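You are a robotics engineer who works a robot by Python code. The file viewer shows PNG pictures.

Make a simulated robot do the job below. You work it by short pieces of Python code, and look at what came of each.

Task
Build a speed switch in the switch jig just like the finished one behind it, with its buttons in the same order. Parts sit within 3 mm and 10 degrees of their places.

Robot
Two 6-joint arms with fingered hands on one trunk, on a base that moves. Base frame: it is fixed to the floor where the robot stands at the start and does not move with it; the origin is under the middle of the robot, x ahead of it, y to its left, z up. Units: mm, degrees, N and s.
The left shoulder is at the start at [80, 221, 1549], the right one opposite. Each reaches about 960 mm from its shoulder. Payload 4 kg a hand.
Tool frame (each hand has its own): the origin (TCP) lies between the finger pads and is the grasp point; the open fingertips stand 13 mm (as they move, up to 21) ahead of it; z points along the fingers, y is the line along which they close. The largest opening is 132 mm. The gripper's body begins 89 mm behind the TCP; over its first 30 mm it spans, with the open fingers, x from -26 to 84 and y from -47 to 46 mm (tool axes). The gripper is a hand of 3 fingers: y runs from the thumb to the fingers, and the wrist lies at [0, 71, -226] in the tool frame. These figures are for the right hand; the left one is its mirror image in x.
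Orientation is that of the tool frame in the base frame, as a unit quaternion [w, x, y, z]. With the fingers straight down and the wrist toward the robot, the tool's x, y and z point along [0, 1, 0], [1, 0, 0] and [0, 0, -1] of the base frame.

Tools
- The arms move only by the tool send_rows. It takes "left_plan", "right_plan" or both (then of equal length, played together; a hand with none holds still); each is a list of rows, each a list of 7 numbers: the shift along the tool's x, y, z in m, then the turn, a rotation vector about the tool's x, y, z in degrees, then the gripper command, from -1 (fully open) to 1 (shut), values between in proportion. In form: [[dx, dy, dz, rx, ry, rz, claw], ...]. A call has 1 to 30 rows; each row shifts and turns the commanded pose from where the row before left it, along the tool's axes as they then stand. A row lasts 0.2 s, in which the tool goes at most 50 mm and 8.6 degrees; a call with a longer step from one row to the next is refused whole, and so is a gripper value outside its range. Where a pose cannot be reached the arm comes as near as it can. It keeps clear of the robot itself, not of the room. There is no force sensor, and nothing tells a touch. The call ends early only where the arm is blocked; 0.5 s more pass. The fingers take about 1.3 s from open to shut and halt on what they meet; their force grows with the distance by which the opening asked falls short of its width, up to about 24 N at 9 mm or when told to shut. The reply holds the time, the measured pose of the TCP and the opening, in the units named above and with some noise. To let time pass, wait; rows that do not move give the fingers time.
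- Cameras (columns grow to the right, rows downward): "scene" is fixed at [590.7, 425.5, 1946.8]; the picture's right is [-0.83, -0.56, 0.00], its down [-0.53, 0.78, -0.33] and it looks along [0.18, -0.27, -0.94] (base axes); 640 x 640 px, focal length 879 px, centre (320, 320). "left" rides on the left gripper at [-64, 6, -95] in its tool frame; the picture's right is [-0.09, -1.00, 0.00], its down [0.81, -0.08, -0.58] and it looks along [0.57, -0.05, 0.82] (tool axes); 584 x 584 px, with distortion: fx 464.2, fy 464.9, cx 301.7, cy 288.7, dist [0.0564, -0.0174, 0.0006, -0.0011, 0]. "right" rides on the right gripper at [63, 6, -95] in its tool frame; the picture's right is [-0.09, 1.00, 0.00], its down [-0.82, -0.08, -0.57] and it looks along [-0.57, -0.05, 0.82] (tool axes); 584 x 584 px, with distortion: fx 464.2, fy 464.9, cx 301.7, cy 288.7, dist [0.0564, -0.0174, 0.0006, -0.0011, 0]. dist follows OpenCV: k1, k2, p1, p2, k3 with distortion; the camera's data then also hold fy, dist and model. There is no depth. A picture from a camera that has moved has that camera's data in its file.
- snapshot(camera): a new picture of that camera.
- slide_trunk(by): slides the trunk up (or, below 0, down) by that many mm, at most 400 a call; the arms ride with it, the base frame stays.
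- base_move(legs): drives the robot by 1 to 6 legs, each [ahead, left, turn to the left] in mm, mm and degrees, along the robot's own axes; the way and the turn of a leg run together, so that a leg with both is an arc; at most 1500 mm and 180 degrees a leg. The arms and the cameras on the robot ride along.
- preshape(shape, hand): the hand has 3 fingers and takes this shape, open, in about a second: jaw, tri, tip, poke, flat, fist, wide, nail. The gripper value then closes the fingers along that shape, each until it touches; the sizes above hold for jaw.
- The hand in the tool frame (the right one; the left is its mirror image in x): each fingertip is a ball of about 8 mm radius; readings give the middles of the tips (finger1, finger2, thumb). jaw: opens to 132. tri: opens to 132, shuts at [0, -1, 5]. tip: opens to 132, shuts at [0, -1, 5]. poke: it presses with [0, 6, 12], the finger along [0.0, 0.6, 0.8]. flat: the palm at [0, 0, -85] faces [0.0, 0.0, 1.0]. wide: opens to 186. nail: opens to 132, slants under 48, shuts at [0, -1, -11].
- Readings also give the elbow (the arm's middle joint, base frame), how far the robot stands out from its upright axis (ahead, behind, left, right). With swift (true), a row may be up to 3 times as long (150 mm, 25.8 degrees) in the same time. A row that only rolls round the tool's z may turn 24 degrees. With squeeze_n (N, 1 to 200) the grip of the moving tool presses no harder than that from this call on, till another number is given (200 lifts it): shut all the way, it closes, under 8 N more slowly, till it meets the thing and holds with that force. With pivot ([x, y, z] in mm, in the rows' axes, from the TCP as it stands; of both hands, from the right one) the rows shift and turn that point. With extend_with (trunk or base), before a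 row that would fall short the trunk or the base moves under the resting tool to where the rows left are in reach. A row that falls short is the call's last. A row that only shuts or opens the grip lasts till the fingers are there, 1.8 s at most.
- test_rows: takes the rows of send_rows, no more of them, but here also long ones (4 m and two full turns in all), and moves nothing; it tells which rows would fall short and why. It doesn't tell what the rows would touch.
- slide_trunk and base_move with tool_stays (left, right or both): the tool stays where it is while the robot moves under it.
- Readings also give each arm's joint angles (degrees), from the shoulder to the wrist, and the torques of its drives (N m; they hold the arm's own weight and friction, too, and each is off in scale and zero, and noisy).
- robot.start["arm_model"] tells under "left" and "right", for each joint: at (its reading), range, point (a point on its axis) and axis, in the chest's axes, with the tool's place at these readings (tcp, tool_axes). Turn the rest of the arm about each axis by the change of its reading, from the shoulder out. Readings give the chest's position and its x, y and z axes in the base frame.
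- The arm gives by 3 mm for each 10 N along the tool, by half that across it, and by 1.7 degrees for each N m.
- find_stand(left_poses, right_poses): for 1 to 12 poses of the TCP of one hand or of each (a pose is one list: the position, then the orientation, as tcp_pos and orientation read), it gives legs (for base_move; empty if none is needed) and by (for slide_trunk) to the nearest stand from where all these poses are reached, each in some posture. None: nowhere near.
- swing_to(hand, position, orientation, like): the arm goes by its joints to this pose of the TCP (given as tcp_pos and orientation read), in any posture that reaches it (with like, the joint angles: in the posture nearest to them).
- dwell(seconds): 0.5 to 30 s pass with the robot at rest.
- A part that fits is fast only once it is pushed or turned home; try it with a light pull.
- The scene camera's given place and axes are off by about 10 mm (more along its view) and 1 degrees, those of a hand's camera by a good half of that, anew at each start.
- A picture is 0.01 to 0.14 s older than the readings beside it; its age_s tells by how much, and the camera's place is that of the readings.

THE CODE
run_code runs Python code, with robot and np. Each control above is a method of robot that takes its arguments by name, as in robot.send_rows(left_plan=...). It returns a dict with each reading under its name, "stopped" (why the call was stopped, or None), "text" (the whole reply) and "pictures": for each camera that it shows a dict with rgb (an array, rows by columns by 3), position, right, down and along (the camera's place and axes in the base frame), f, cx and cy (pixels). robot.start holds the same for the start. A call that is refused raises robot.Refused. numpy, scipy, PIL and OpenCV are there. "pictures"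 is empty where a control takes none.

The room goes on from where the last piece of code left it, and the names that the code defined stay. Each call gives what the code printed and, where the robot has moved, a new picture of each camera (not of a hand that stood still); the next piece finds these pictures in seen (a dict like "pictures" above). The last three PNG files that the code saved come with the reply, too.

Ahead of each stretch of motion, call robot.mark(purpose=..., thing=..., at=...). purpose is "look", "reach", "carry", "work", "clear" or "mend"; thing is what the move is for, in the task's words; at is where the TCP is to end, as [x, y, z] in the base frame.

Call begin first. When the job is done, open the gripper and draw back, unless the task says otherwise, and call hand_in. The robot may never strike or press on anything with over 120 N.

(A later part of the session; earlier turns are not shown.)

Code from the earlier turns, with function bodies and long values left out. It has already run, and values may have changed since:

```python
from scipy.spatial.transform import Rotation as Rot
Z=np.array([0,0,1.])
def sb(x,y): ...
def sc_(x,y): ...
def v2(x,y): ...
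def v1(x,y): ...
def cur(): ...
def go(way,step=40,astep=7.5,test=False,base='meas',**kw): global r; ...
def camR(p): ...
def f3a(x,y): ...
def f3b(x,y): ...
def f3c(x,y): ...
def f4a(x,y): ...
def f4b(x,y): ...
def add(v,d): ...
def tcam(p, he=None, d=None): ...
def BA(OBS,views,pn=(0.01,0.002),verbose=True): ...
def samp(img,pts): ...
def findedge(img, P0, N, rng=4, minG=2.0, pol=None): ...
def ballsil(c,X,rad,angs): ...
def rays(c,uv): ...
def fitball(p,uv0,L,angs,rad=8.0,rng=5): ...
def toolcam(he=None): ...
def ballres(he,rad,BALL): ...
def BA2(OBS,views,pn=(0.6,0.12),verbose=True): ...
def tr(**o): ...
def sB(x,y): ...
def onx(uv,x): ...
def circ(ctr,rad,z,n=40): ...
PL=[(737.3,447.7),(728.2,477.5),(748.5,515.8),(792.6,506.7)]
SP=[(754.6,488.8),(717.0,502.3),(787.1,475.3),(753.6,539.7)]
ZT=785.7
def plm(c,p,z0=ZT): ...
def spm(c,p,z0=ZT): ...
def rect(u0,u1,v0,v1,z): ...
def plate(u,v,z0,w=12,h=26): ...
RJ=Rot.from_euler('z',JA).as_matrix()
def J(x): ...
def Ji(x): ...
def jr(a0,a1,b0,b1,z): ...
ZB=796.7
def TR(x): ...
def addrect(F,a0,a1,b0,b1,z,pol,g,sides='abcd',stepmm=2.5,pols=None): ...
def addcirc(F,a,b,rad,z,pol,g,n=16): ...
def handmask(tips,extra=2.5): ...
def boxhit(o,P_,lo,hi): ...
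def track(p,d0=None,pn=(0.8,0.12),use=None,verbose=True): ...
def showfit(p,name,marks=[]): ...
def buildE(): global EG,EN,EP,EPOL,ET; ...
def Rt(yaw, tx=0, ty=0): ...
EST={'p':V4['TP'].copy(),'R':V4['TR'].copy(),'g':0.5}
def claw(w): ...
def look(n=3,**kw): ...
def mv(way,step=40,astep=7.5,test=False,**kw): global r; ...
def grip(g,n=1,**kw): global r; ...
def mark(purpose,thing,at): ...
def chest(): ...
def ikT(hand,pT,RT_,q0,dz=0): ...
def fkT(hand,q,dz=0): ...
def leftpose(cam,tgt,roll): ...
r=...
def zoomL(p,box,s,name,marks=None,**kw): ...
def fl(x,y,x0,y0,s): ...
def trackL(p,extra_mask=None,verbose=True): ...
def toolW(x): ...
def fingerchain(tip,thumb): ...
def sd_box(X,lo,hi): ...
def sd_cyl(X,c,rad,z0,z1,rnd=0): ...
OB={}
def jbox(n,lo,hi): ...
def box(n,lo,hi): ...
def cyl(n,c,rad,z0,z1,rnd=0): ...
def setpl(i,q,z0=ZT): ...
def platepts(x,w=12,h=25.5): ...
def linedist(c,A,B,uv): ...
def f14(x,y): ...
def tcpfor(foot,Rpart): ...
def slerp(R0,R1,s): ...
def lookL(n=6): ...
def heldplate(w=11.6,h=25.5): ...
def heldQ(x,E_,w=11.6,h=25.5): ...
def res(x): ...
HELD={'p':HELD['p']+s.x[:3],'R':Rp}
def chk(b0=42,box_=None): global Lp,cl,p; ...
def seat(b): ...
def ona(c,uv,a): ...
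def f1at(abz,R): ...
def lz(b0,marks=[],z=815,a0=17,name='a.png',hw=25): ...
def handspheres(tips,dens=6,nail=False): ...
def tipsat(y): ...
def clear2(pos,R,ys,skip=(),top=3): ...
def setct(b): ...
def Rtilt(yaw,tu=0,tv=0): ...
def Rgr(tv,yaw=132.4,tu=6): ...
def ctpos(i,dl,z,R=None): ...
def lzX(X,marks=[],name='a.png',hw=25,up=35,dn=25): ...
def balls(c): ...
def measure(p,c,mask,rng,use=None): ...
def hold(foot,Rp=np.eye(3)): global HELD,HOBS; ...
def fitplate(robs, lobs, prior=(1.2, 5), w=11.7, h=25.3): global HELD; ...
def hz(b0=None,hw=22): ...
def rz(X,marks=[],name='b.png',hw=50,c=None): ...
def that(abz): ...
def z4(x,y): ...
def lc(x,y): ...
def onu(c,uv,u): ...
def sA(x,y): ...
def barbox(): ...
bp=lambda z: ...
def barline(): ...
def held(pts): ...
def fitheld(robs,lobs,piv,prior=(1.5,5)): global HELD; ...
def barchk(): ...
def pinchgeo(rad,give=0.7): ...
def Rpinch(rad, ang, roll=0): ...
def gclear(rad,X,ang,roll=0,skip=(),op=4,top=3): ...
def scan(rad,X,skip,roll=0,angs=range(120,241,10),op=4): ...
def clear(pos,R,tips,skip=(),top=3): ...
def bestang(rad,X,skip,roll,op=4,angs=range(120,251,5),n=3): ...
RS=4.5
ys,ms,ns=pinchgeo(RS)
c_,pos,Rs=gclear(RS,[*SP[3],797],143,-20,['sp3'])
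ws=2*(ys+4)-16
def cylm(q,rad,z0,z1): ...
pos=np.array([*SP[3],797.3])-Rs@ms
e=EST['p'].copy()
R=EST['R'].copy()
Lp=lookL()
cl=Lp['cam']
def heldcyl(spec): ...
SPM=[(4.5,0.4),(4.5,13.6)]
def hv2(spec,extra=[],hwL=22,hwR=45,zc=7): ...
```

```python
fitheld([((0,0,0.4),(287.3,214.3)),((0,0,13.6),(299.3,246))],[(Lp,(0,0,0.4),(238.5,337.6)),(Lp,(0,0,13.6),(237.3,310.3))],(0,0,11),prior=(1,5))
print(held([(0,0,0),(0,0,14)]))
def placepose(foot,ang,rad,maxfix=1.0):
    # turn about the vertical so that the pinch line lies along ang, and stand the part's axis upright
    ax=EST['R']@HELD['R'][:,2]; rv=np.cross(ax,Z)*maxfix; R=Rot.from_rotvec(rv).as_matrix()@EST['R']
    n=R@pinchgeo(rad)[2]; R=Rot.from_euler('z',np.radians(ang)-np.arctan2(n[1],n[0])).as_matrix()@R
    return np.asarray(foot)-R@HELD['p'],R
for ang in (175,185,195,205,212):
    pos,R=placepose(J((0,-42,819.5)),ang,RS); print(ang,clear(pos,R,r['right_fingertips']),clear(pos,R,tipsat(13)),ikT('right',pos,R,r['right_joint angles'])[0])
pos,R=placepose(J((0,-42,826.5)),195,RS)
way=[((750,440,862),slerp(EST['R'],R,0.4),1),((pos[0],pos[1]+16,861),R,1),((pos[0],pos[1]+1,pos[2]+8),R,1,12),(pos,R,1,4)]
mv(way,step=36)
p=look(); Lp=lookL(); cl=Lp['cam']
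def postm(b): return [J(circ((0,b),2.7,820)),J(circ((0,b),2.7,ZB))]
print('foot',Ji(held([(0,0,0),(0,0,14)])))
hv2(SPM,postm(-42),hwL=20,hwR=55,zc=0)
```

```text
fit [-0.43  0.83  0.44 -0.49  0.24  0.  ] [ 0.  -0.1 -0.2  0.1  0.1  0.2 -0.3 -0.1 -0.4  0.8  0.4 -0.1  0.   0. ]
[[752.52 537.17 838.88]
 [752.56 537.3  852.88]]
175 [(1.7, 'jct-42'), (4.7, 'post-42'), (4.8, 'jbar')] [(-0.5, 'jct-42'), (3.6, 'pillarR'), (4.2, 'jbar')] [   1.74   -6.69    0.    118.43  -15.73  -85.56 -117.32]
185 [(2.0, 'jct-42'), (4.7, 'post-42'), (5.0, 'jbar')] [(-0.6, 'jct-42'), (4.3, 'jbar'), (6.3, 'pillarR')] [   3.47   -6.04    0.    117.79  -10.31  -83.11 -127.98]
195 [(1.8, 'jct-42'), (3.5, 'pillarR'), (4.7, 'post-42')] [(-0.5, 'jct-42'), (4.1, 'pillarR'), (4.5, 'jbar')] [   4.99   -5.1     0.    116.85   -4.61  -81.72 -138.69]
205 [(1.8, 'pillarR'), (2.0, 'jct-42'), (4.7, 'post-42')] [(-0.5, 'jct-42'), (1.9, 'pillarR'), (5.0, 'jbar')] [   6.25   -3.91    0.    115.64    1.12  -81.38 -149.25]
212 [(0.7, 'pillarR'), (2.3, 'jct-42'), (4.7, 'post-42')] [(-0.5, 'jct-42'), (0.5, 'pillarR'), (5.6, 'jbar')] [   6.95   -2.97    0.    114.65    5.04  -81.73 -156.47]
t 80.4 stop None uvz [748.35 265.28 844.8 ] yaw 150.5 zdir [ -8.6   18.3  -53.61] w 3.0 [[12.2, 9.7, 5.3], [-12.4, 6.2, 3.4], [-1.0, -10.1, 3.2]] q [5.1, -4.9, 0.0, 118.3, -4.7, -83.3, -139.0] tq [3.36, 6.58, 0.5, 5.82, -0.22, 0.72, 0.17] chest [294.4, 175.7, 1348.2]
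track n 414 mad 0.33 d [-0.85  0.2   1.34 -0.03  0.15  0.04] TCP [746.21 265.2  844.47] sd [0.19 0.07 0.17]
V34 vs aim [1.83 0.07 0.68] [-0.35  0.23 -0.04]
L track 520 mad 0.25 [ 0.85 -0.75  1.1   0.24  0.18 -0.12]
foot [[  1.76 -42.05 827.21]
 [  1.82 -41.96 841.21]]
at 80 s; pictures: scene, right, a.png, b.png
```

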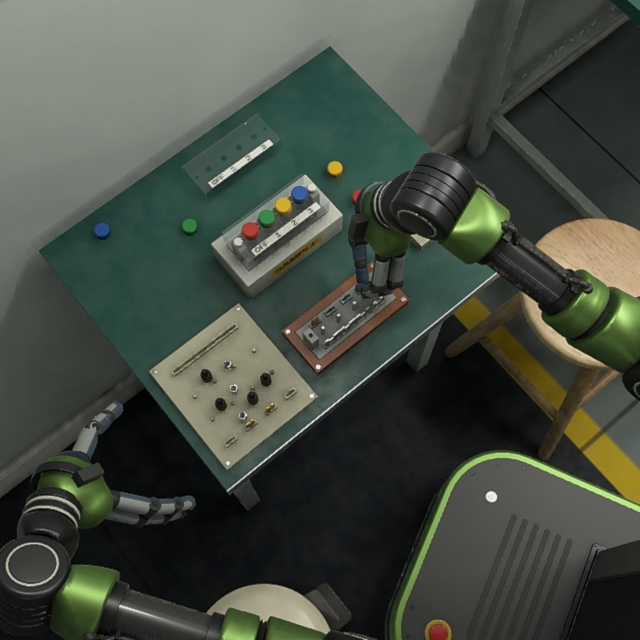

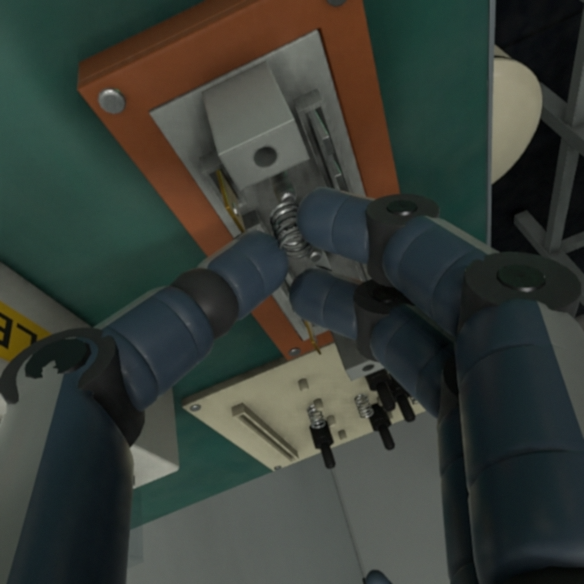

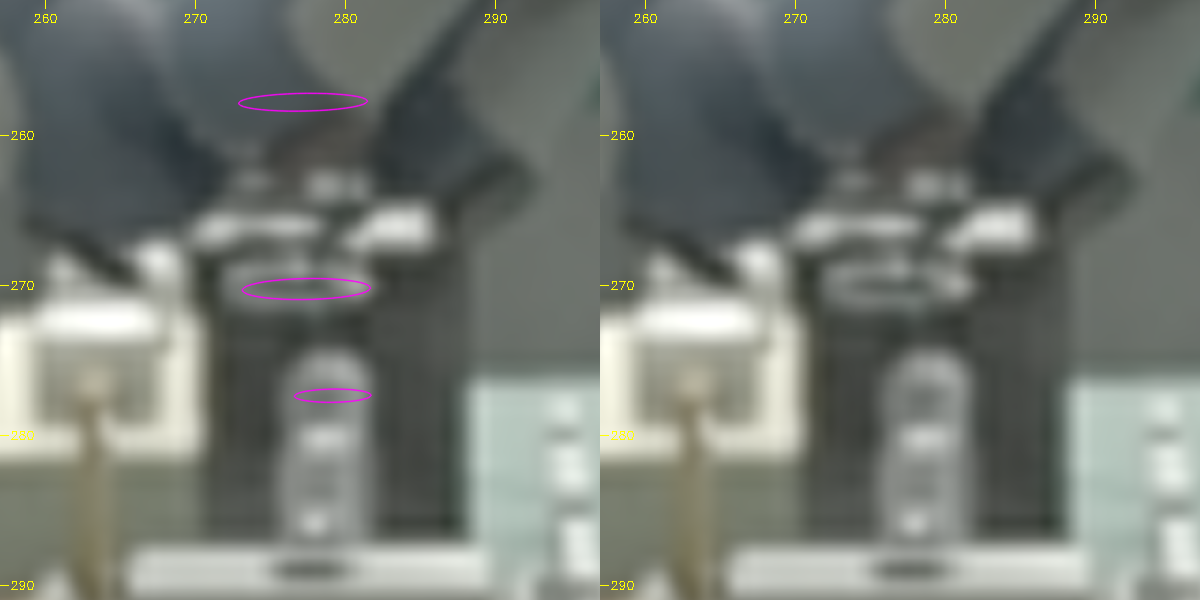

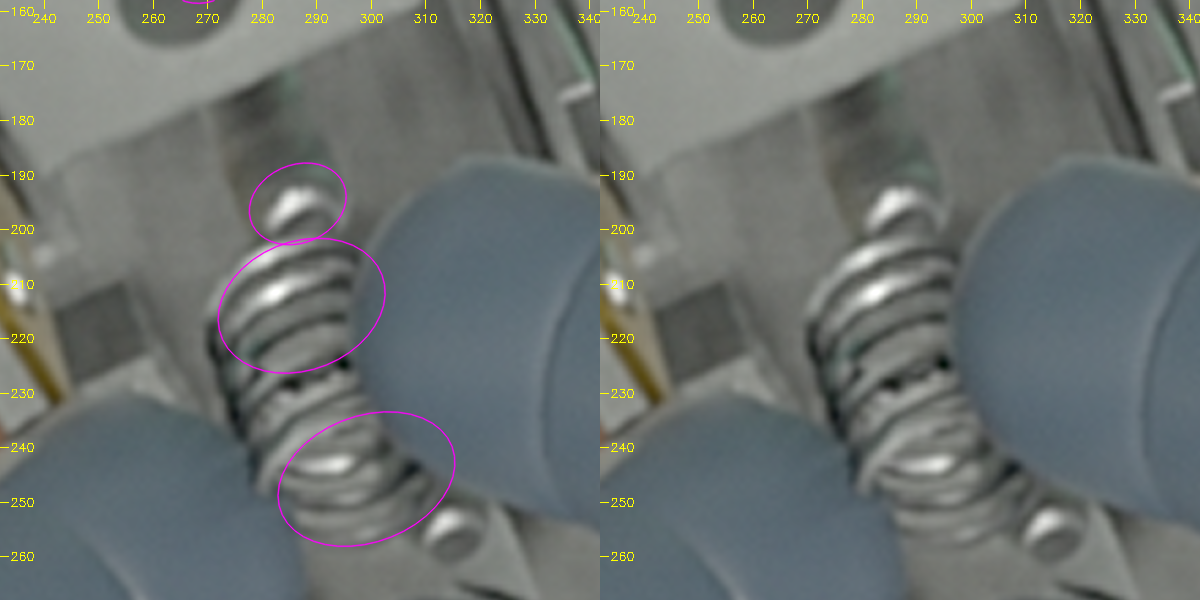

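```python
fitheld([((0,0,0.4),(285.2,214.5)),((0,0,13.6),(296.5,246))],[(Lp,(0,0,0.4),(276.9,269.9))],(0,0,11),prior=(1,4))
f=Ji(held([0,0,0])); print(f)
d=RJ@(np.array([0.15,-42,823.6])-f); e=EST['p'].copy(); R=EST['R'].copy()
mv([(e+d,R,1,1.5)])
p=look(); Lp=lookL(); cl=Lp['cam']; print('foot',Ji(held([(0,0,0),(0,0,14)])))
hv2(SPM,postm(-42),hwL=20,hwR=45,zc=0)
```

```text
fit [ 0.24 -0.66 -0.34  0.66 -0.41  0.  ] [ 0.  -0.   0.1  0.1  0.1 -0.3  0.2 -0.7 -0.3  0.2 -0.1  0. ]
[  2.32 -42.39 827.32]
t 81.5 stop None uvz [743.55 265.64 842.  ] yaw 150.5 zdir [ -8.6   18.3  -53.61] w 5.1 [[12.7, 11.0, 4.6], [-12.4, 6.2, 3.4], [0.2, -8.8, 3.4]] q [5.0, -5.5, 0.0, 118.3, -4.8, -82.7, -138.9] tq [3.2, 6.77, 1.76, 5.54, -0.18, 0.75, 0.24] chest [294.3, 175.7, 1348.2]
track n 428 mad 0.34 d [ 0.17 -0.13 -0.15 -0.04  0.09 -0.02] TCP [743.23 264.66 840.83] sd [0.18 0.07 0.17]
V35 vs aim [-0.81 -0.92  0.08] [-0.04 -0.1   0.01]
L track 518 mad 0.25 [ 0.87 -0.67  0.93  0.24  0.19 -0.11]
foot [[ -0.64 -42.92 823.68]
 [ -0.55 -43.01 837.68]]
at 82 s; pictures: scene, right, a.png, b.png
```

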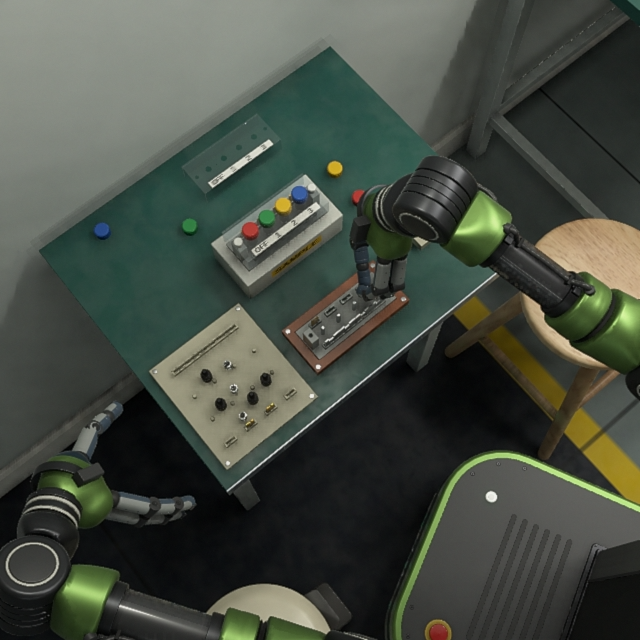

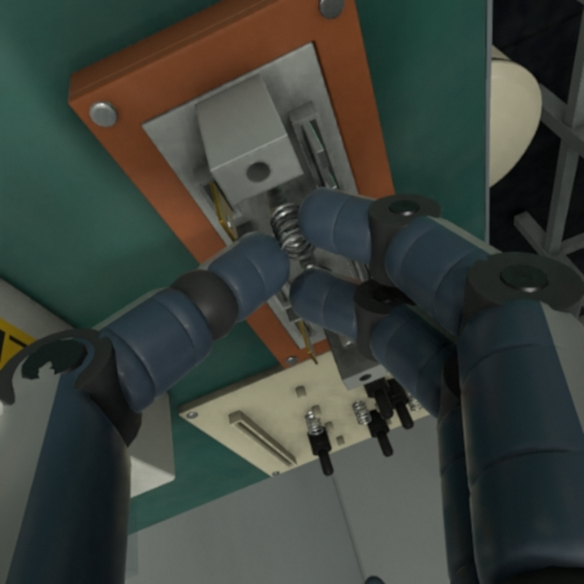

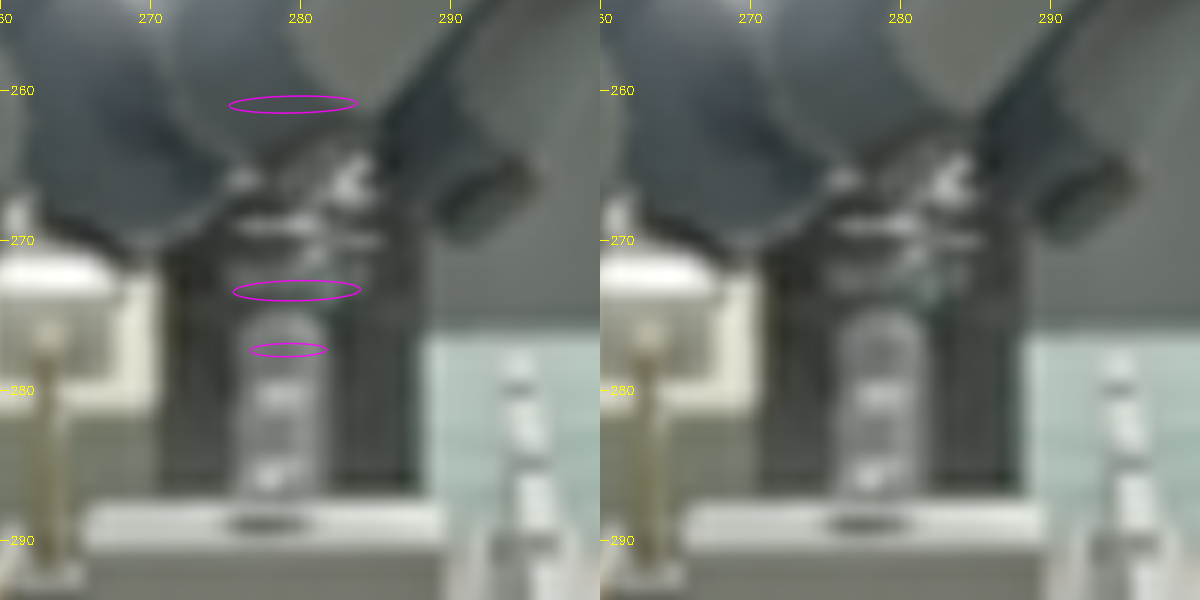

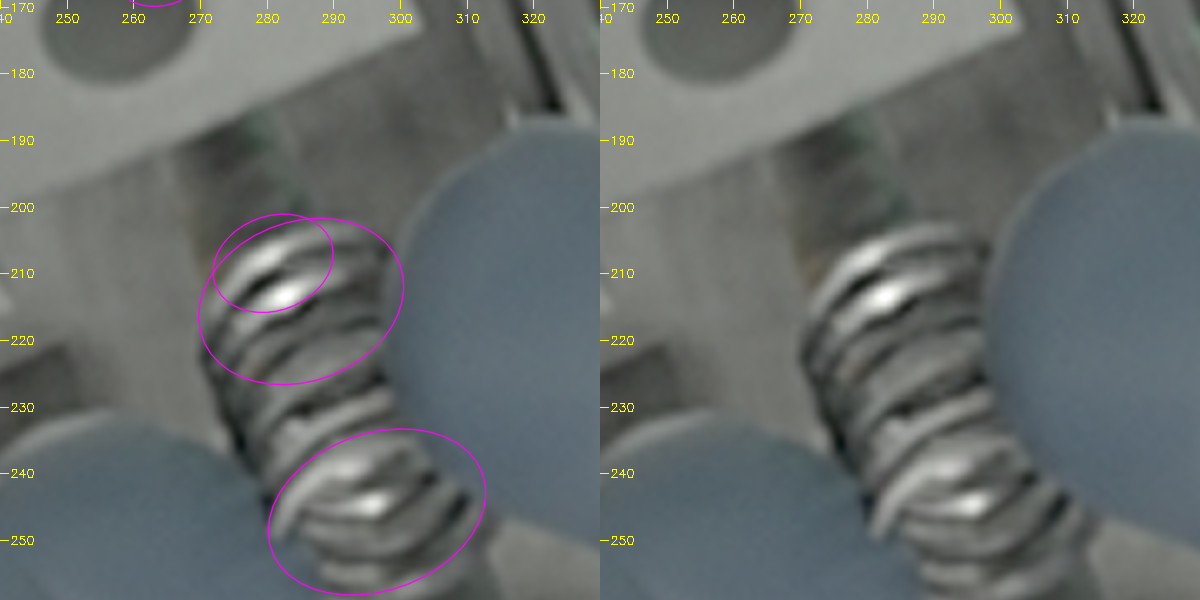

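```python
e=EST['p'].copy(); R=EST['R'].copy()
mv([(e+[0.8,0.7,-1.2],R,1,1.7),(e+[0.8,0.7,-4.8],R,1,1.8)])
p=look(); Lp=lookL(); cl=Lp['cam']; print('foot',Ji(held([(0,0,0),(0,0,14)])),clear(EST['p'],EST['R'],tipsat(13)))
hv2(SPM,postm(-42),hwL=20,hwR=45,zc=0)
```

```text
t 82.7 stop None uvz [745.46 265.16 835.2 ] yaw 150.5 zdir [ -8.6   18.3  -53.61] w 3.8 [[12.7, 11.0, 4.6], [-11.5, 5.4, 3.6], [-0.7, -9.8, 4.5]] q [5.0, -5.4, 0.0, 117.2, -4.8, -81.8, -138.8] tq [3.22, 8.36, 1.61, 4.86, -0.39, 0.91, 0.24] chest [294.3, 175.7, 1348.2]
track n 428 mad 0.36 d [-0.11 -0.    0.16 -0.01  0.04 -0.  ] TCP [745.4  265.65 835.14] sd [0.17 0.07 0.16]
V36 vs aim [ 1.37  0.29 -0.89] [0.   0.08 0.02]
L track 515 mad 0.24 [ 0.83 -0.78  1.05  0.24  0.18 -0.12]
foot [[  1.51 -41.94 817.99]
 [  1.63 -42.03 831.99]] [(-2.2, 'jct-42'), (3.8, 'jbar'), (4.1, 'pillarR')]
at 83 s; pictures: scene, right, a.png, b.png
```

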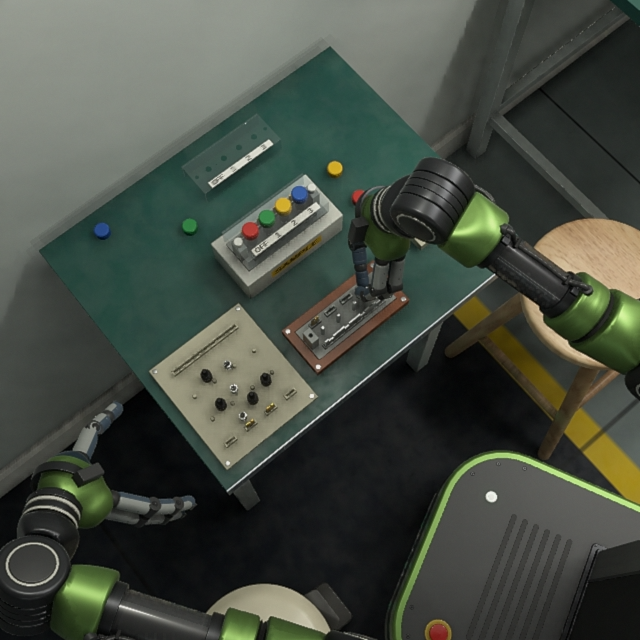

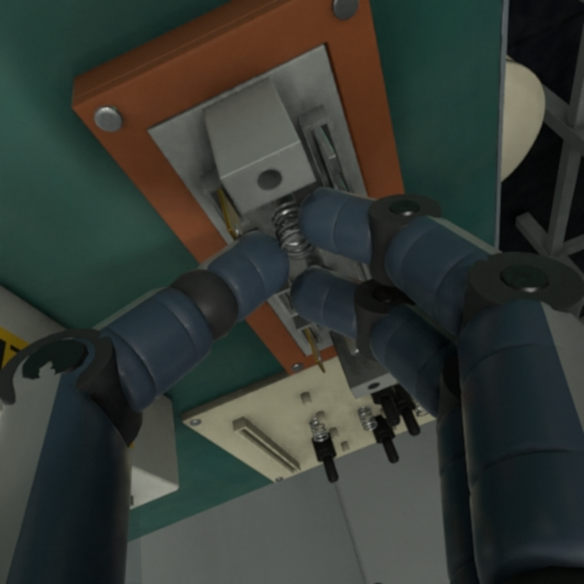

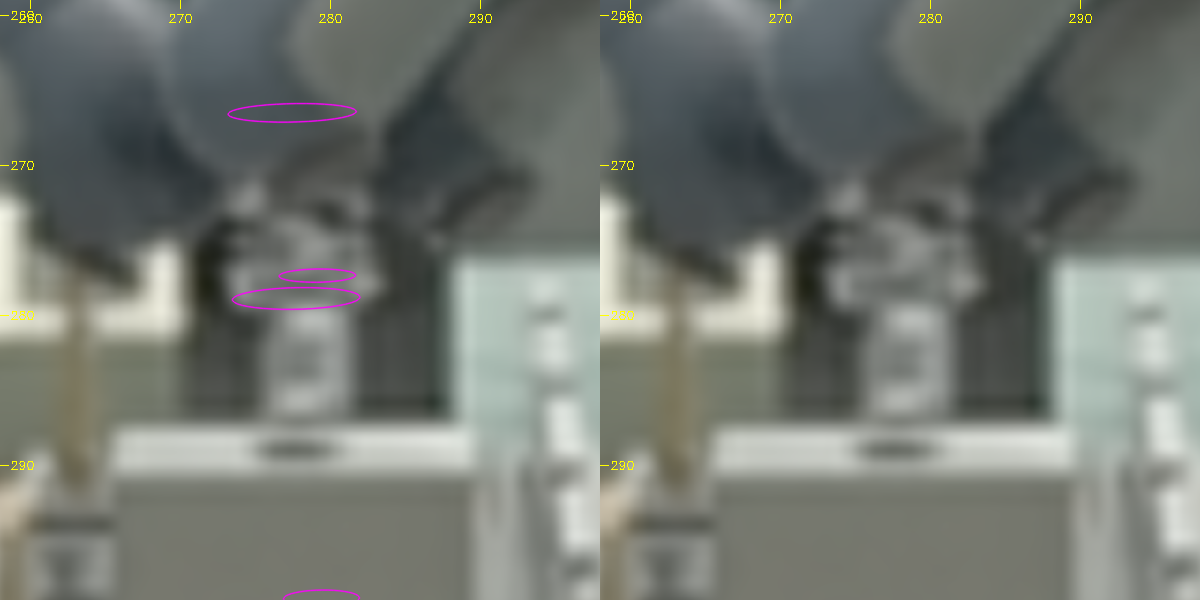

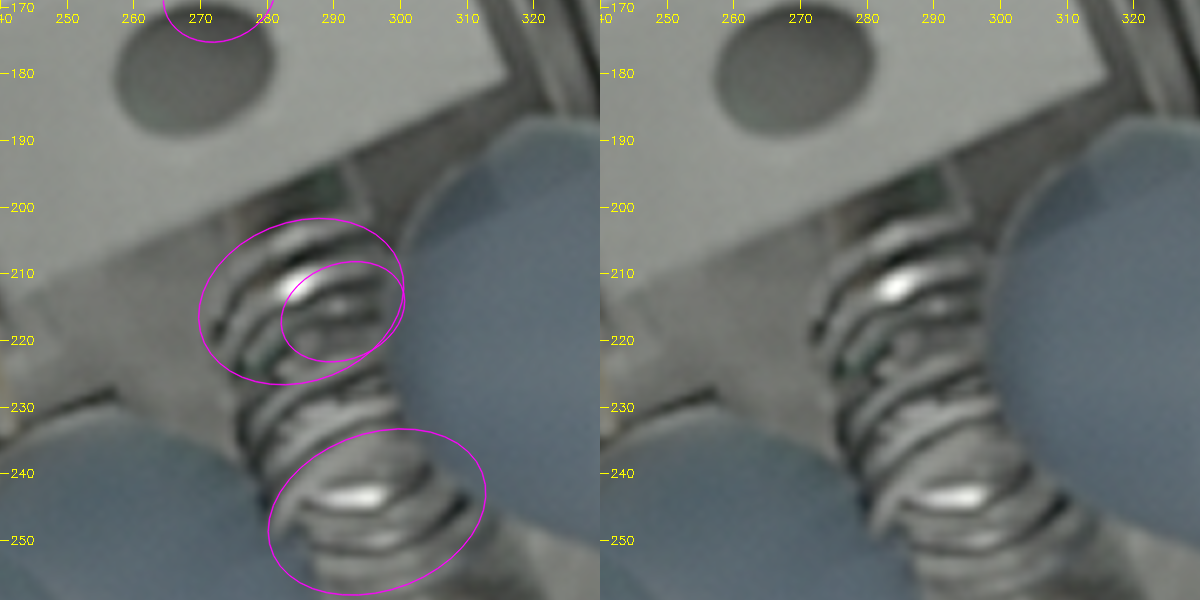

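```python
import inspect
p=look(); Lp=lookL(); cl=Lp['cam']
print(Ji(held([0,0,0])),Ji(held([0,0,14])))
hv2(SPM,postm(-42)+[seat(-42)],hwL=30,hwR=60)
for du,dz,w in [(0,0,3),(-1.5,1.2,3),(-3.5,1.5,10),(-2.5,2.5,10),(-3.5,3,10)]:
    print(du,dz,w,clear(EST['p']+[du,0,dz],EST['R'],tipsat(w/2+8),skip=('post-42',)))
print(r['right_fingertips'])
```

```text
track n 427 mad 0.36 d [-0.08 -0.01  0.15 -0.    0.04 -0.  ] TCP [745.41 265.65 835.14] sd [0.17 0.07 0.16]
V37 vs aim [ 0.01 -0.   -0.01] [0. 0. 0.]
L track 515 mad 0.24 [ 0.83 -0.78  1.05  0.24  0.18 -0.12]
[  1.52 -41.95 817.99] [  1.64 -42.03 831.99]
0 0 3 [(-1.3, 'jct-42'), (3.2, 'pillarR'), (5.1, 'post-14')]
-1.5 1.2 3 [(0.2, 'jct-42'), (3.3, 'pillarR'), (5.8, 'jbar')]
-3.5 1.5 10 [(-0.9, 'jct-42'), (4.0, 'jbar'), (5.3, 'pillarR')]
-2.5 2.5 10 [(0.1, 'jct-42'), (5.0, 'jbar'), (5.2, 'pillarR')]
-3.5 3 10 [(0.6, 'jct-42'), (5.5, 'jbar'), (5.7, 'pillarR')]
[[12.7, 11.0, 4.6], [-11.5, 5.4, 3.6], [-0.7, -9.8, 4.5]]
at 83 s; pictures: a.png, b.png
```

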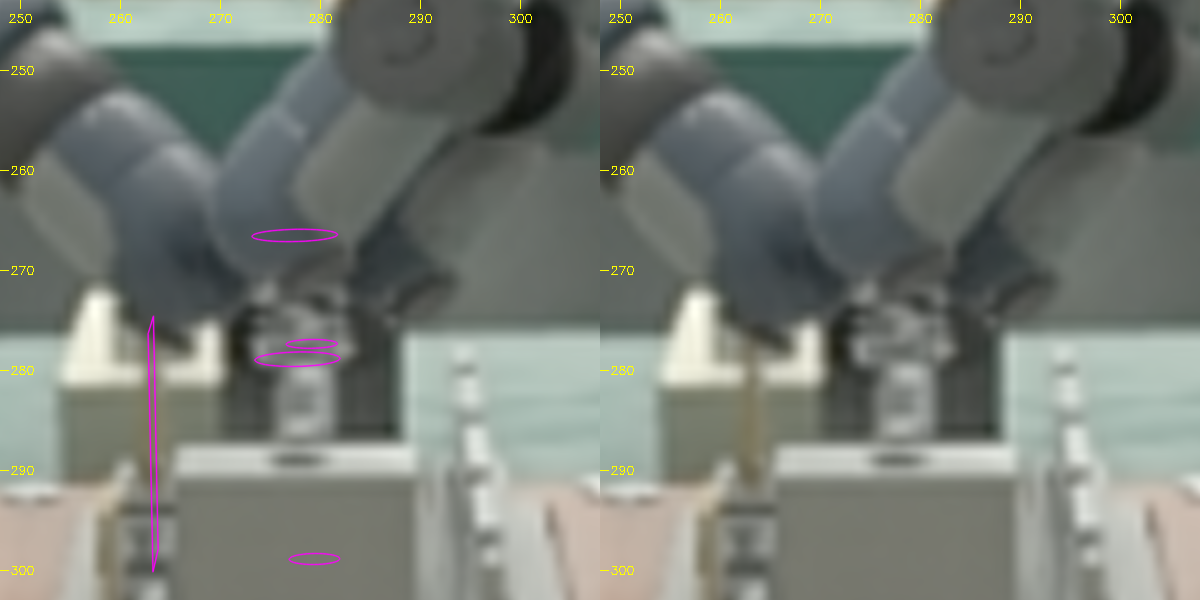

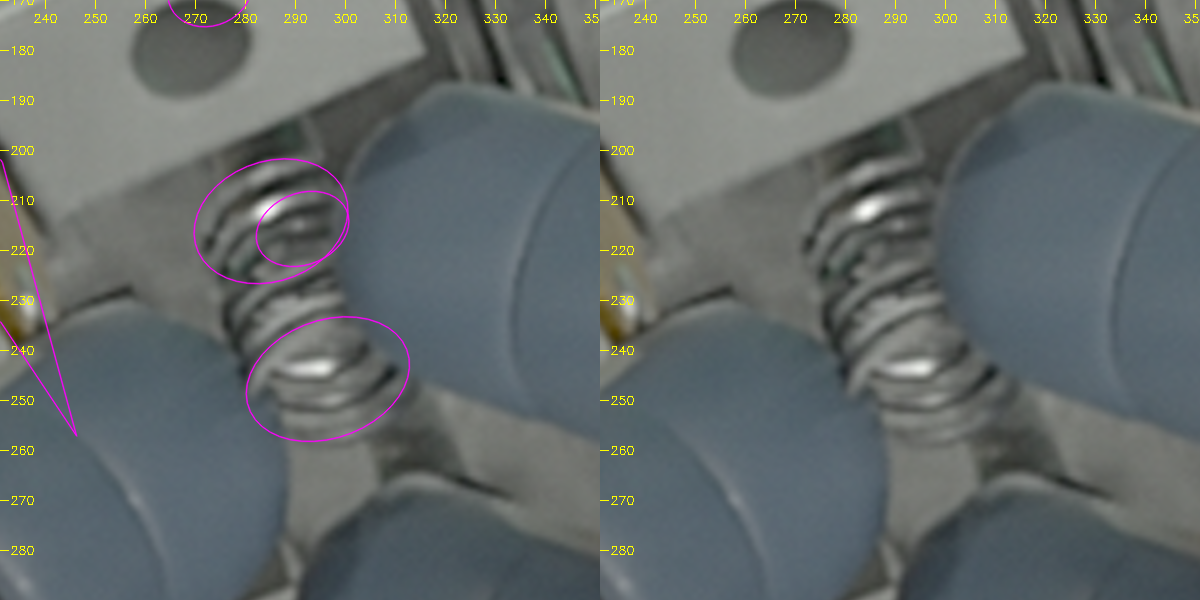

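```python
p0=EST['p'].copy(); R0=EST['R'].copy()
mark('clear','spring',p0+[-3,0,30])
mv([(p0+[-1.5,0,1.2],R0,1),(p0+[-2.5,0,2.2],R0,claw(10)),(p0+[-3,0,2.8],R0,claw(10)),(p0+[-3,0,3.0],R0,claw(10)),(p0+[-3,0,12],R0,claw(10)),(p0+[-3,0,30],R0,claw(10))])
p=look(); Lp=lookL(); cl=Lp['cam']
mk=postm(-42)+[seat(-42)]+[J(circ((0,-42),4.5,ZB+14))]
lz(-42,mk,a0=0,hw=30); rz(J((0,-42,810)),mk,hw=60)
```

```text
t 84.5 stop None uvz [742.57 264.73 866.7 ] yaw 150.5 zdir [ -8.6   18.3  -53.61] w 9.0 [[12.5, 12.9, 5.3], [-11.9, 13.2, 4.6], [0.2, -13.4, 4.6]] q [4.8, -4.2, 0.0, 121.5, -4.9, -87.1, -139.0] tq [2.68, 7.36, 1.15, 5.86, -0.2, 0.53, 0.22] chest [294.5, 175.7, 1348.2]
track n 449 mad 0.32 d [-0.12  1.07  0.18  0.05  0.15 -0.06] TCP [743.01 265.68 866.09] sd [0.21 0.08 0.18]
V38 vs aim [0.6  0.03 0.95] [ 0.   -0.06 -0.04]
L track 518 mad 0.25 [ 0.85 -0.75  0.95  0.24  0.18 -0.12]
at 84 s; pictures: scene, right, a.png, b.png
```

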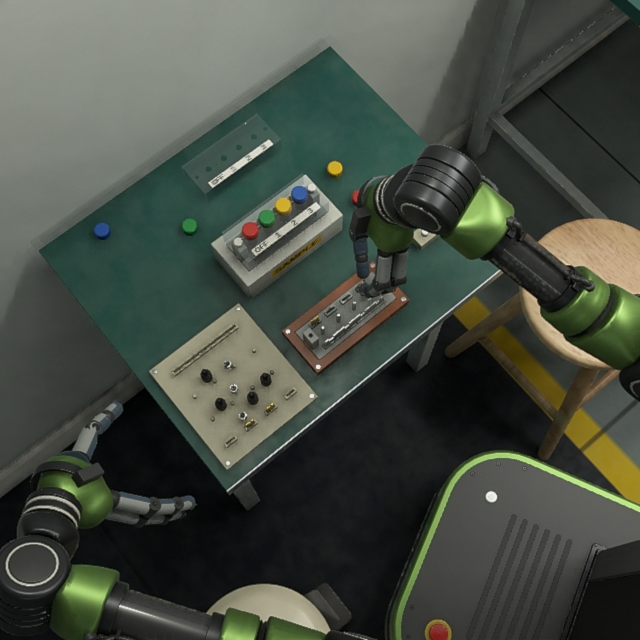

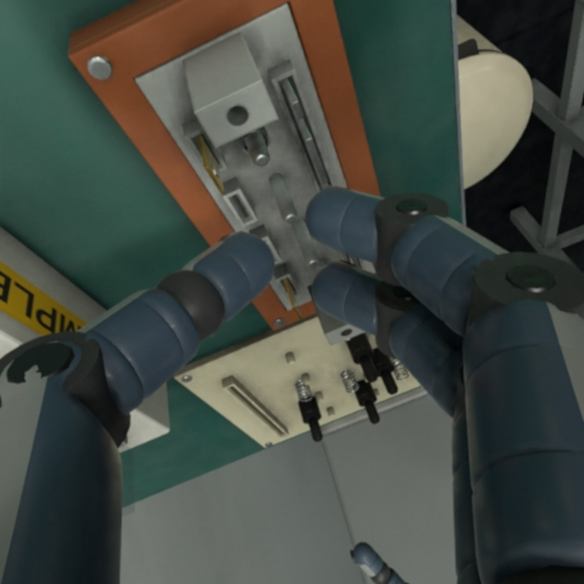

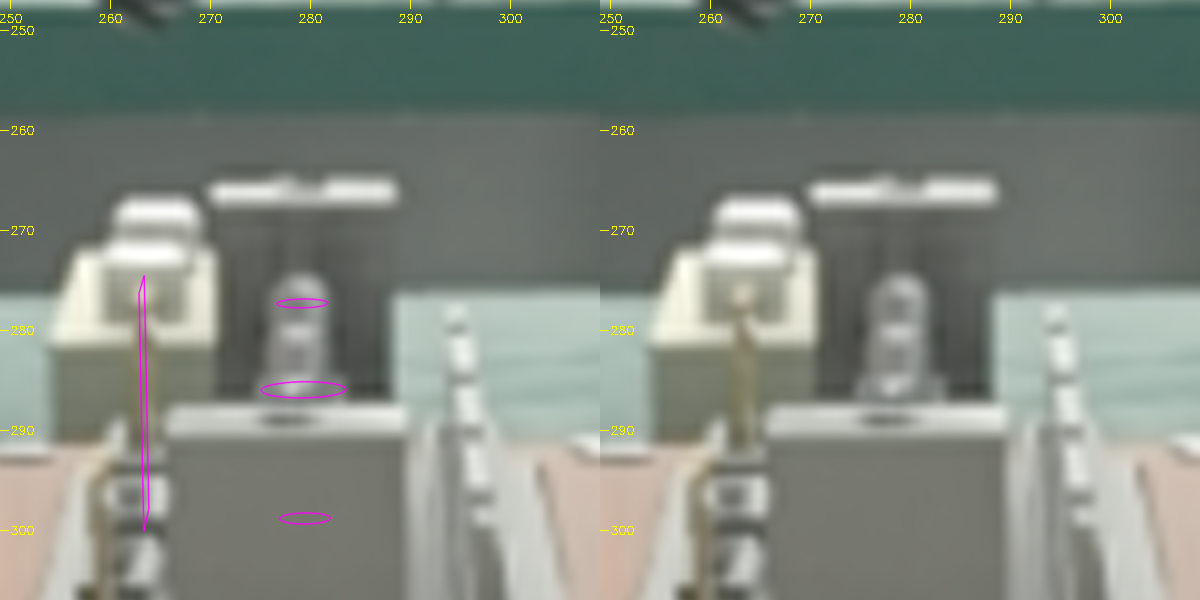

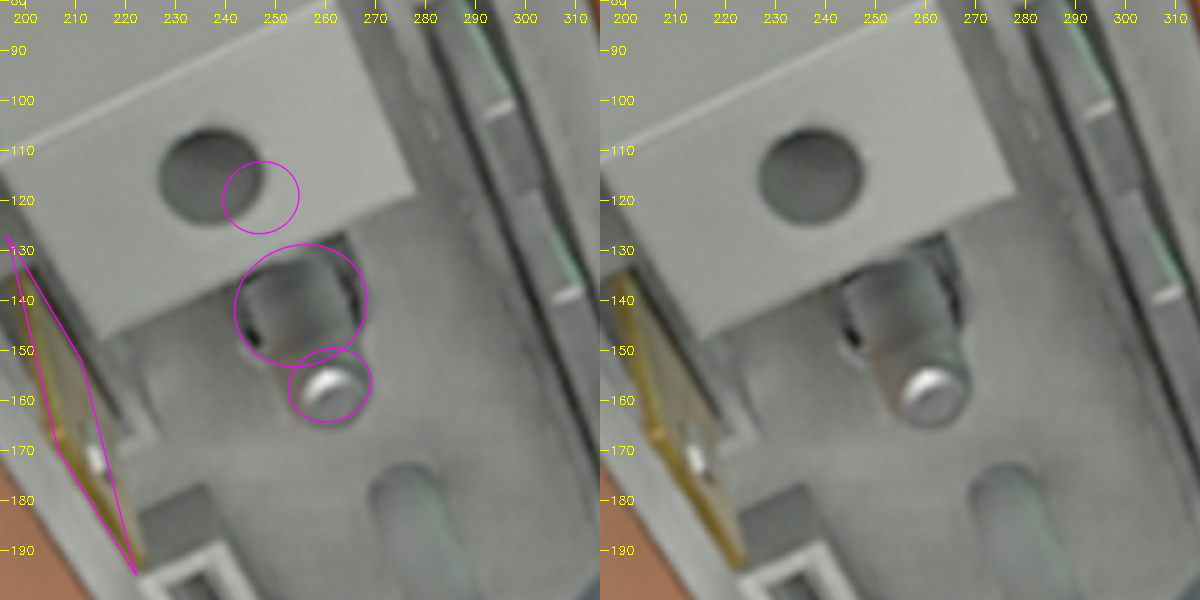

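```python
def setsp(b): cyl('jsp%d'%b,J((0,b,0))[:2],4.6,ZB,ZB+14)
setsp(-42)
print(pinchgeo(3.6))
for roll in (0,-10,-20):
    print('pick roll',roll,bestang(3.6,[*PL[1],814],('pls1',),roll,n=4))
    print('place',bestang(3.6,J((0,-42,839)),('post-42',),roll,n=4))
scan(3.6,[*PL[1],814],('pls1',),-15)
scan(3.6,J((0,-42,839)),('post-42',),-15)
```

```text
(np.float64(8.7), array([ 6. , -0.4,  4.6]), array([0.55, 0.83, 0.06]))
pick roll 0 [(165, [(3.9, 'plb1'), (5.8, 'ct2')], -112, -89), (170, [(3.9, 'plb1'), (6.1, 'ct2')], -109, -93), (175, [(3.9, 'plb1'), (6.1, 'ct1')], -107, -97), (180, [(3.9, 'plb1'), (5.1, 'ct1')], -104, -101)]
place [(175, [(6.3, 'jct-42'), (7.1, 'post-14')], -105, -120), (180, [(6.3, 'jct-42'), (6.4, 'post-14')], -102, -124), (190, [(6.3, 'jct-42'), (6.4, 'post-14')], -97, -132), (195, [(6.3, 'jct-42'), (6.8, 'pillarR')], -95, -136)]
pick roll -10 [(155, [(3.6, 'plb1'), (3.8, 'pls0')], -112, -77), (160, [(3.6, 'plb1'), (5.7, 'pls0')], -110, -81), (165, [(3.6, 'plb1'), (6.9, 'ct2')], -107, -86), (170, [(3.6, 'plb1'), (7.1, 'ct1')], -105, -90)]
place [(200, [(6.6, 'jct-42'), (7.3, 'pillarR')], -91, -140), (175, [(6.5, 'jct-42'), (7.6, 'pillarR')], -100, -118), (190, [(6.5, 'jct-42'), (8.7, 'pillarR')], -94, -131), (195, [(6.5, 'jct-42'), (8.0, 'pillarR')], -93, -136)]
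pick roll -20 [(160, [(3.3, 'plb1'), (3.4, 'pls0')], -103, -78), (165, [(3.3, 'plb1'), (5.5, 'pls0')], -101, -82), (170, [(3.3, 'plb1'), (7.0, 'ct1')], -98, -87), (175, [(3.3, 'plb1'), (5.9, 'ct1')], -96, -92)]
place [(205, [(6.6, 'jct-42'), (6.6, 'pillarR')], -89, -146), (170, [(6.5, 'jct-42'), (6.5, 'pillarR')], -96, -112), (175, [(6.5, 'jct-42'), (7.4, 'pillarR')], -95, -117), (180, [(6.5, 'jct-42'), (8.4, 'pillarR')], -93, -122)]
    120 [(-1.7, 'pls0'), (3.4, 'plb1'), (7.4, 'sp1')] q6 -115 q7 -41 e 51.9
    130 [(-2.7, 'pls0'), (3.4, 'plb1'), (8.1, 'sp1')] q6 -115 q7 -52 e 32.6
    140 [(-1.7, 'pls0'), (3.4, 'plb1'), (8.4, 'sp0')] q6 -115 q7 -62 e 11.6
    150 [(0.9, 'pls0'), (3.4, 'plb1'), (7.4, 'ct2')] q6 -113 q7 -71 e 0.0
    160 [(3.4, 'plb1'), (4.6, 'pls0'), (7.1, 'ct2')] q6 -108 q7 -80 e 0.0
    170 [(3.4, 'plb1'), (7.0, 'ct1'), (8.0, 'ct2')] q6 -103 q7 -89 e 0.0
    180 [(3.4, 'plb1'), (5.0, 'ct1'), (8.5, 'sp0')] q6 -98 q7 -98 e 0.0
    190 [(3.4, 'plb1'), (3.5, 'ct1'), (8.0, 'sp0')] q6 -94 q7 -108 e 0.0
    200 [(2.9, 'ct1'), (3.4, 'plb1'), (7.5, 'sp0')] q6 -90 q7 -117 e 0.0
    210 [(3.4, 'ct1'), (3.4, 'plb1'), (7.7, 'ct2')] q6 -87 q7 -127 e 0.0
    220 [(3.4, 'plb1'), (4.4, 'ct1'), (5.6, 'ct2')] q6 -84 q7 -136 e 0.0
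    230 [(3.1, 'ct2'), (3.4, 'plb1'), (5.9, 'ct1')] q6 -82 q7 -146 e 0.0
    240 [(3.4, 'plb1'), (3.8, 'ct2'), (7.7, 'ct1')] q6 -81 q7 -157 e 0.0
    120 [(1.7, 'pillarR'), (9.1, 'jct-42'), (14.0, 'jbar')] q6 -115 q7 -68 e 41.6
    130 [(1.7, 'pillarR'), (8.3, 'jct-42'), (13.2, 'jbar')] q6 -115 q7 -78 e 21.1
    140 [(1.7, 'pillarR'), (7.2, 'jct-42'), (12.7, 'jbar')] q6 -115 q7 -87 e 0.7
    150 [(2.0, 'pillarR'), (6.9, 'jct-42'), (12.4, 'jbar')] q6 -110 q7 -96 e 0.0
    160 [(3.9, 'pillarR'), (6.7, 'jct-42'), (12.2, 'jbar')] q6 -105 q7 -105 e 0.0
    170 [(6.5, 'jct-42'), (6.5, 'pillarR'), (12.1, 'jbar')] q6 -101 q7 -113 e 0.0
    180 [(6.4, 'jct-42'), (8.5, 'pillarR'), (12.2, 'jbar')] q6 -97 q7 -122 e 0.0
    190 [(6.5, 'jct-42'), (8.7, 'pillarR'), (12.4, 'jbar')] q6 -94 q7 -132 e 0.0
    200 [(6.5, 'jct-42'), (7.3, 'pillarR'), (11.8, 'post-14')] q6 -92 q7 -141 e 0.0
    210 [(6.1, 'pillarR'), (6.7, 'jct-42'), (11.5, 'post-14')] q6 -91 q7 -151 e 0.0
    220 [(4.8, 'pillarR'), (7.1, 'jct-42'), (12.4, 'post-14')] q6 -91 q7 -160 e 0.0
    230 [(2.4, 'pillarR'), (7.7, 'jct-42'), (13.7, 'jbar')] q6 -91 q7 -169 e 0.0
    240 [(1.0, 'pillarR'), (8.9, 'jct-42'), (12.9, 'post-14')] q6 -92 q7 -172 e 29.5
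at 84 s; pictures: none, as the robot has not moved
```

```python
RP=3.6
_,pg,Rg2=gclear(RP,[*PL[1],814],175,-15,('pls1',))
mark('reach','plunger',pg)
hov=pg+[0,0,20]
mid=EST['p']+(hov-EST['p'])*0.8; mid[2]=866
mv([(mid,slerp(EST['R'],Rg2,0.85),claw(10)),(hov,Rg2,claw(10),22)])
p=look(); Lp=lookL(); cl=Lp['cam']
def plmk(q,z0=ZT): return [circ(q,7,z0),circ(q,7,z0+14),circ(q,3.6,z0+14),circ(q,3.6,z0+33)]
mk=plmk(PL[1])
lzX([*PL[1],815],mk+balls(cl),hw=70,up=80,dn=70); rz([*PL[1],812],mk,hw=70)
```

```text
t 86.7 stop None uvz [728.56 481.28 840.3 ] yaw 126.9 zdir [ -2.2   15.52 -55.11] w 9.0 [[12.5, 12.9, 5.3], [-11.9, 13.2, 4.6], [0.2, -13.4, 4.6]] q [-26.8, 14.7, 0.0, 94.6, -29.2, -98.1, -92.2] tq [3.22, 13.55, 1.82, 5.93, -0.52, 0.42, 0.22] chest [295.0, 175.8, 1348.5]
track n 120 mad 0.22 d [ 0.21  1.24 -1.16  0.01  0.06  0.17] TCP [728.16 481.96 840.01] sd [0.28 0.34 0.32]
V39 vs aim [-3.63  0.85  0.41] [ 0.46 -0.11  0.01]
L track 348 mad 0.30 [ 1.   -0.28  0.2   0.12  0.24 -0.1 ]
at 87 s; pictures: scene, right, a.png, b.png
```

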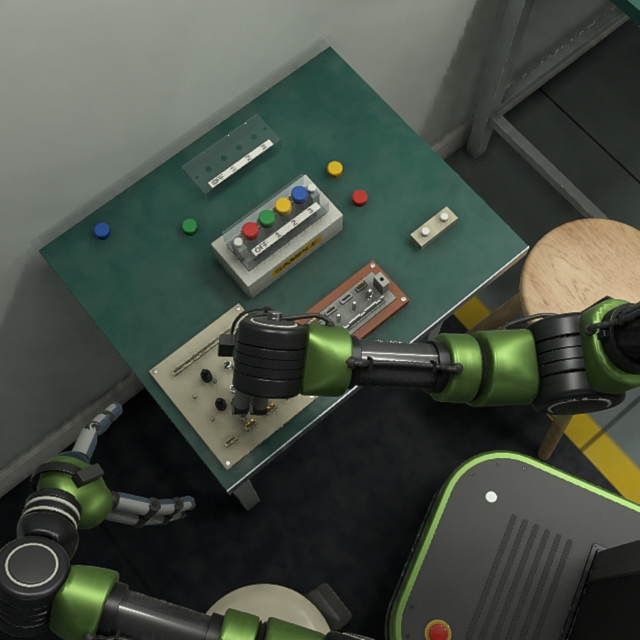

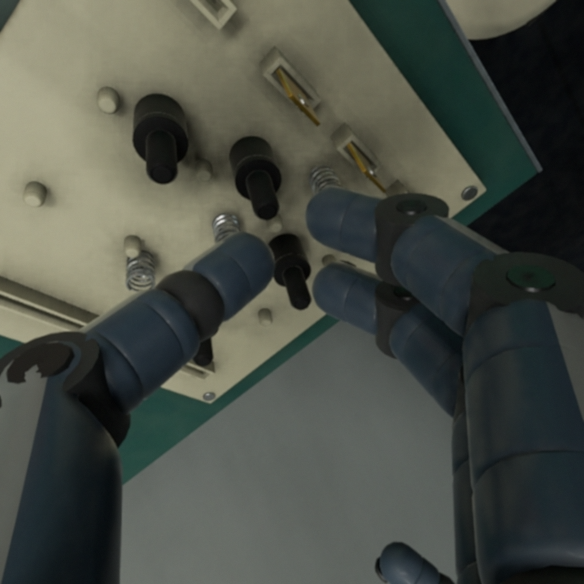

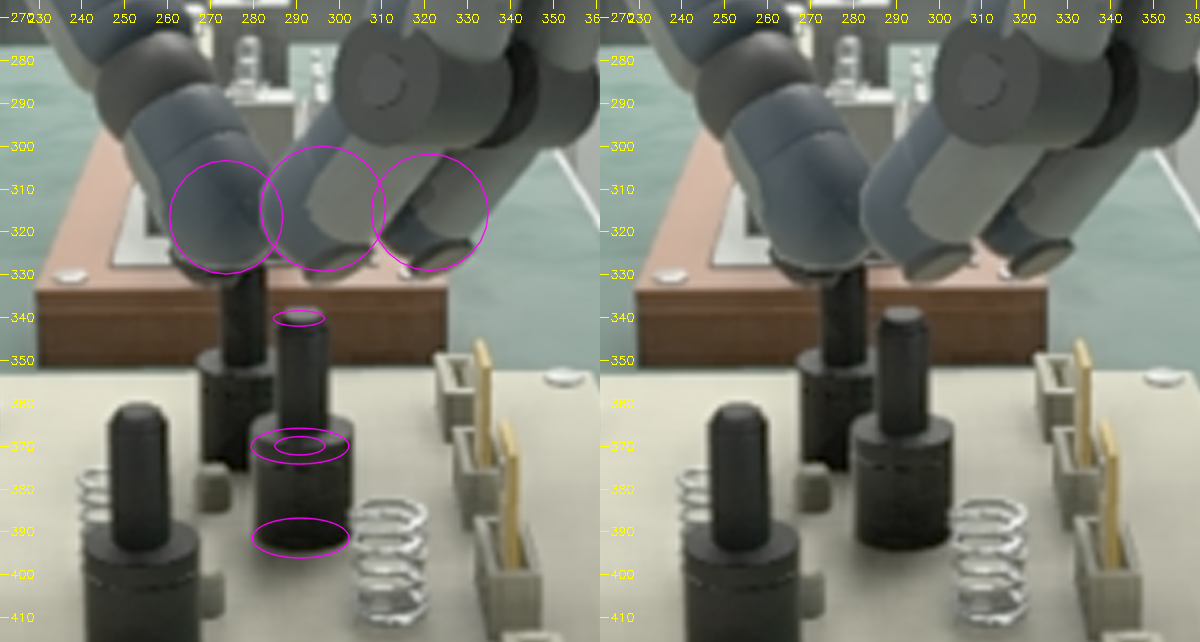

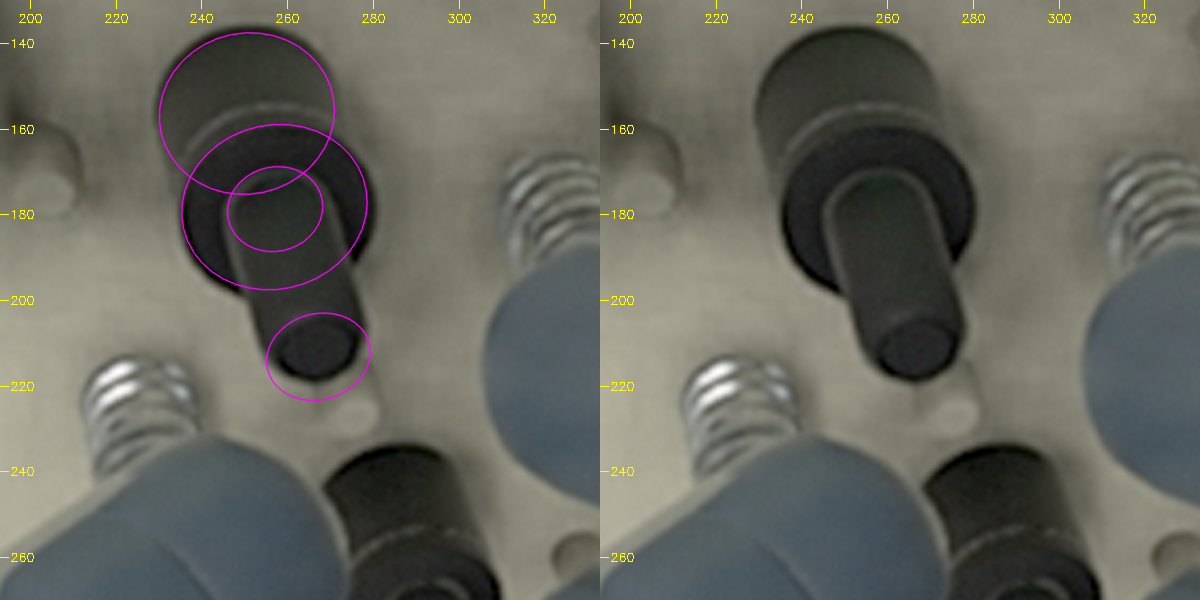

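```python
mv([(pg+[0,0,11],Rg2,claw(10)),(pg,Rg2,claw(10),8)])
p=look(); Lp=lookL(); cl=Lp['cam']
print('pinch pt',toolW(pinchgeo(RP)[1]),PL[1])
lzX([*PL[1],815],mk+balls(cl),hw=50,up=50,dn=60); rz([*PL[1],812],mk,hw=70)
```

```text
t 87.7 stop None uvz [733.47 479.81 820.2 ] yaw 126.8 zdir [ -2.61  15.12 -55.21] w 9.0 [[12.5, 12.9, 5.3], [-11.9, 13.2, 4.6], [0.2, -13.4, 4.6]] q [-26.1, 14.7, 0.0, 91.3, -28.8, -95.3, -91.4] tq [2.26, 12.76, 1.74, 5.23, -0.71, 0.45, 0.2] chest [295.0, 175.8, 1348.5]
track n 126 mad 0.22 d [ 0.63 -0.73  0.05 -0.    0.05  0.1 ] TCP [733.02 479.3  820.36] sd [0.23 0.22 0.3 ]
V40 vs aim [ 1.24 -1.82  0.75] [ 0.13  0.28 -0.01]
L track 278 mad 0.18 [ 1.25 -0.65  1.1   0.22  0.24 -0.18]
pinch pt [729.41 475.69 814.76] (728.2, 477.5)
at 88 s; pictures: scene, right, a.png, b.png
```

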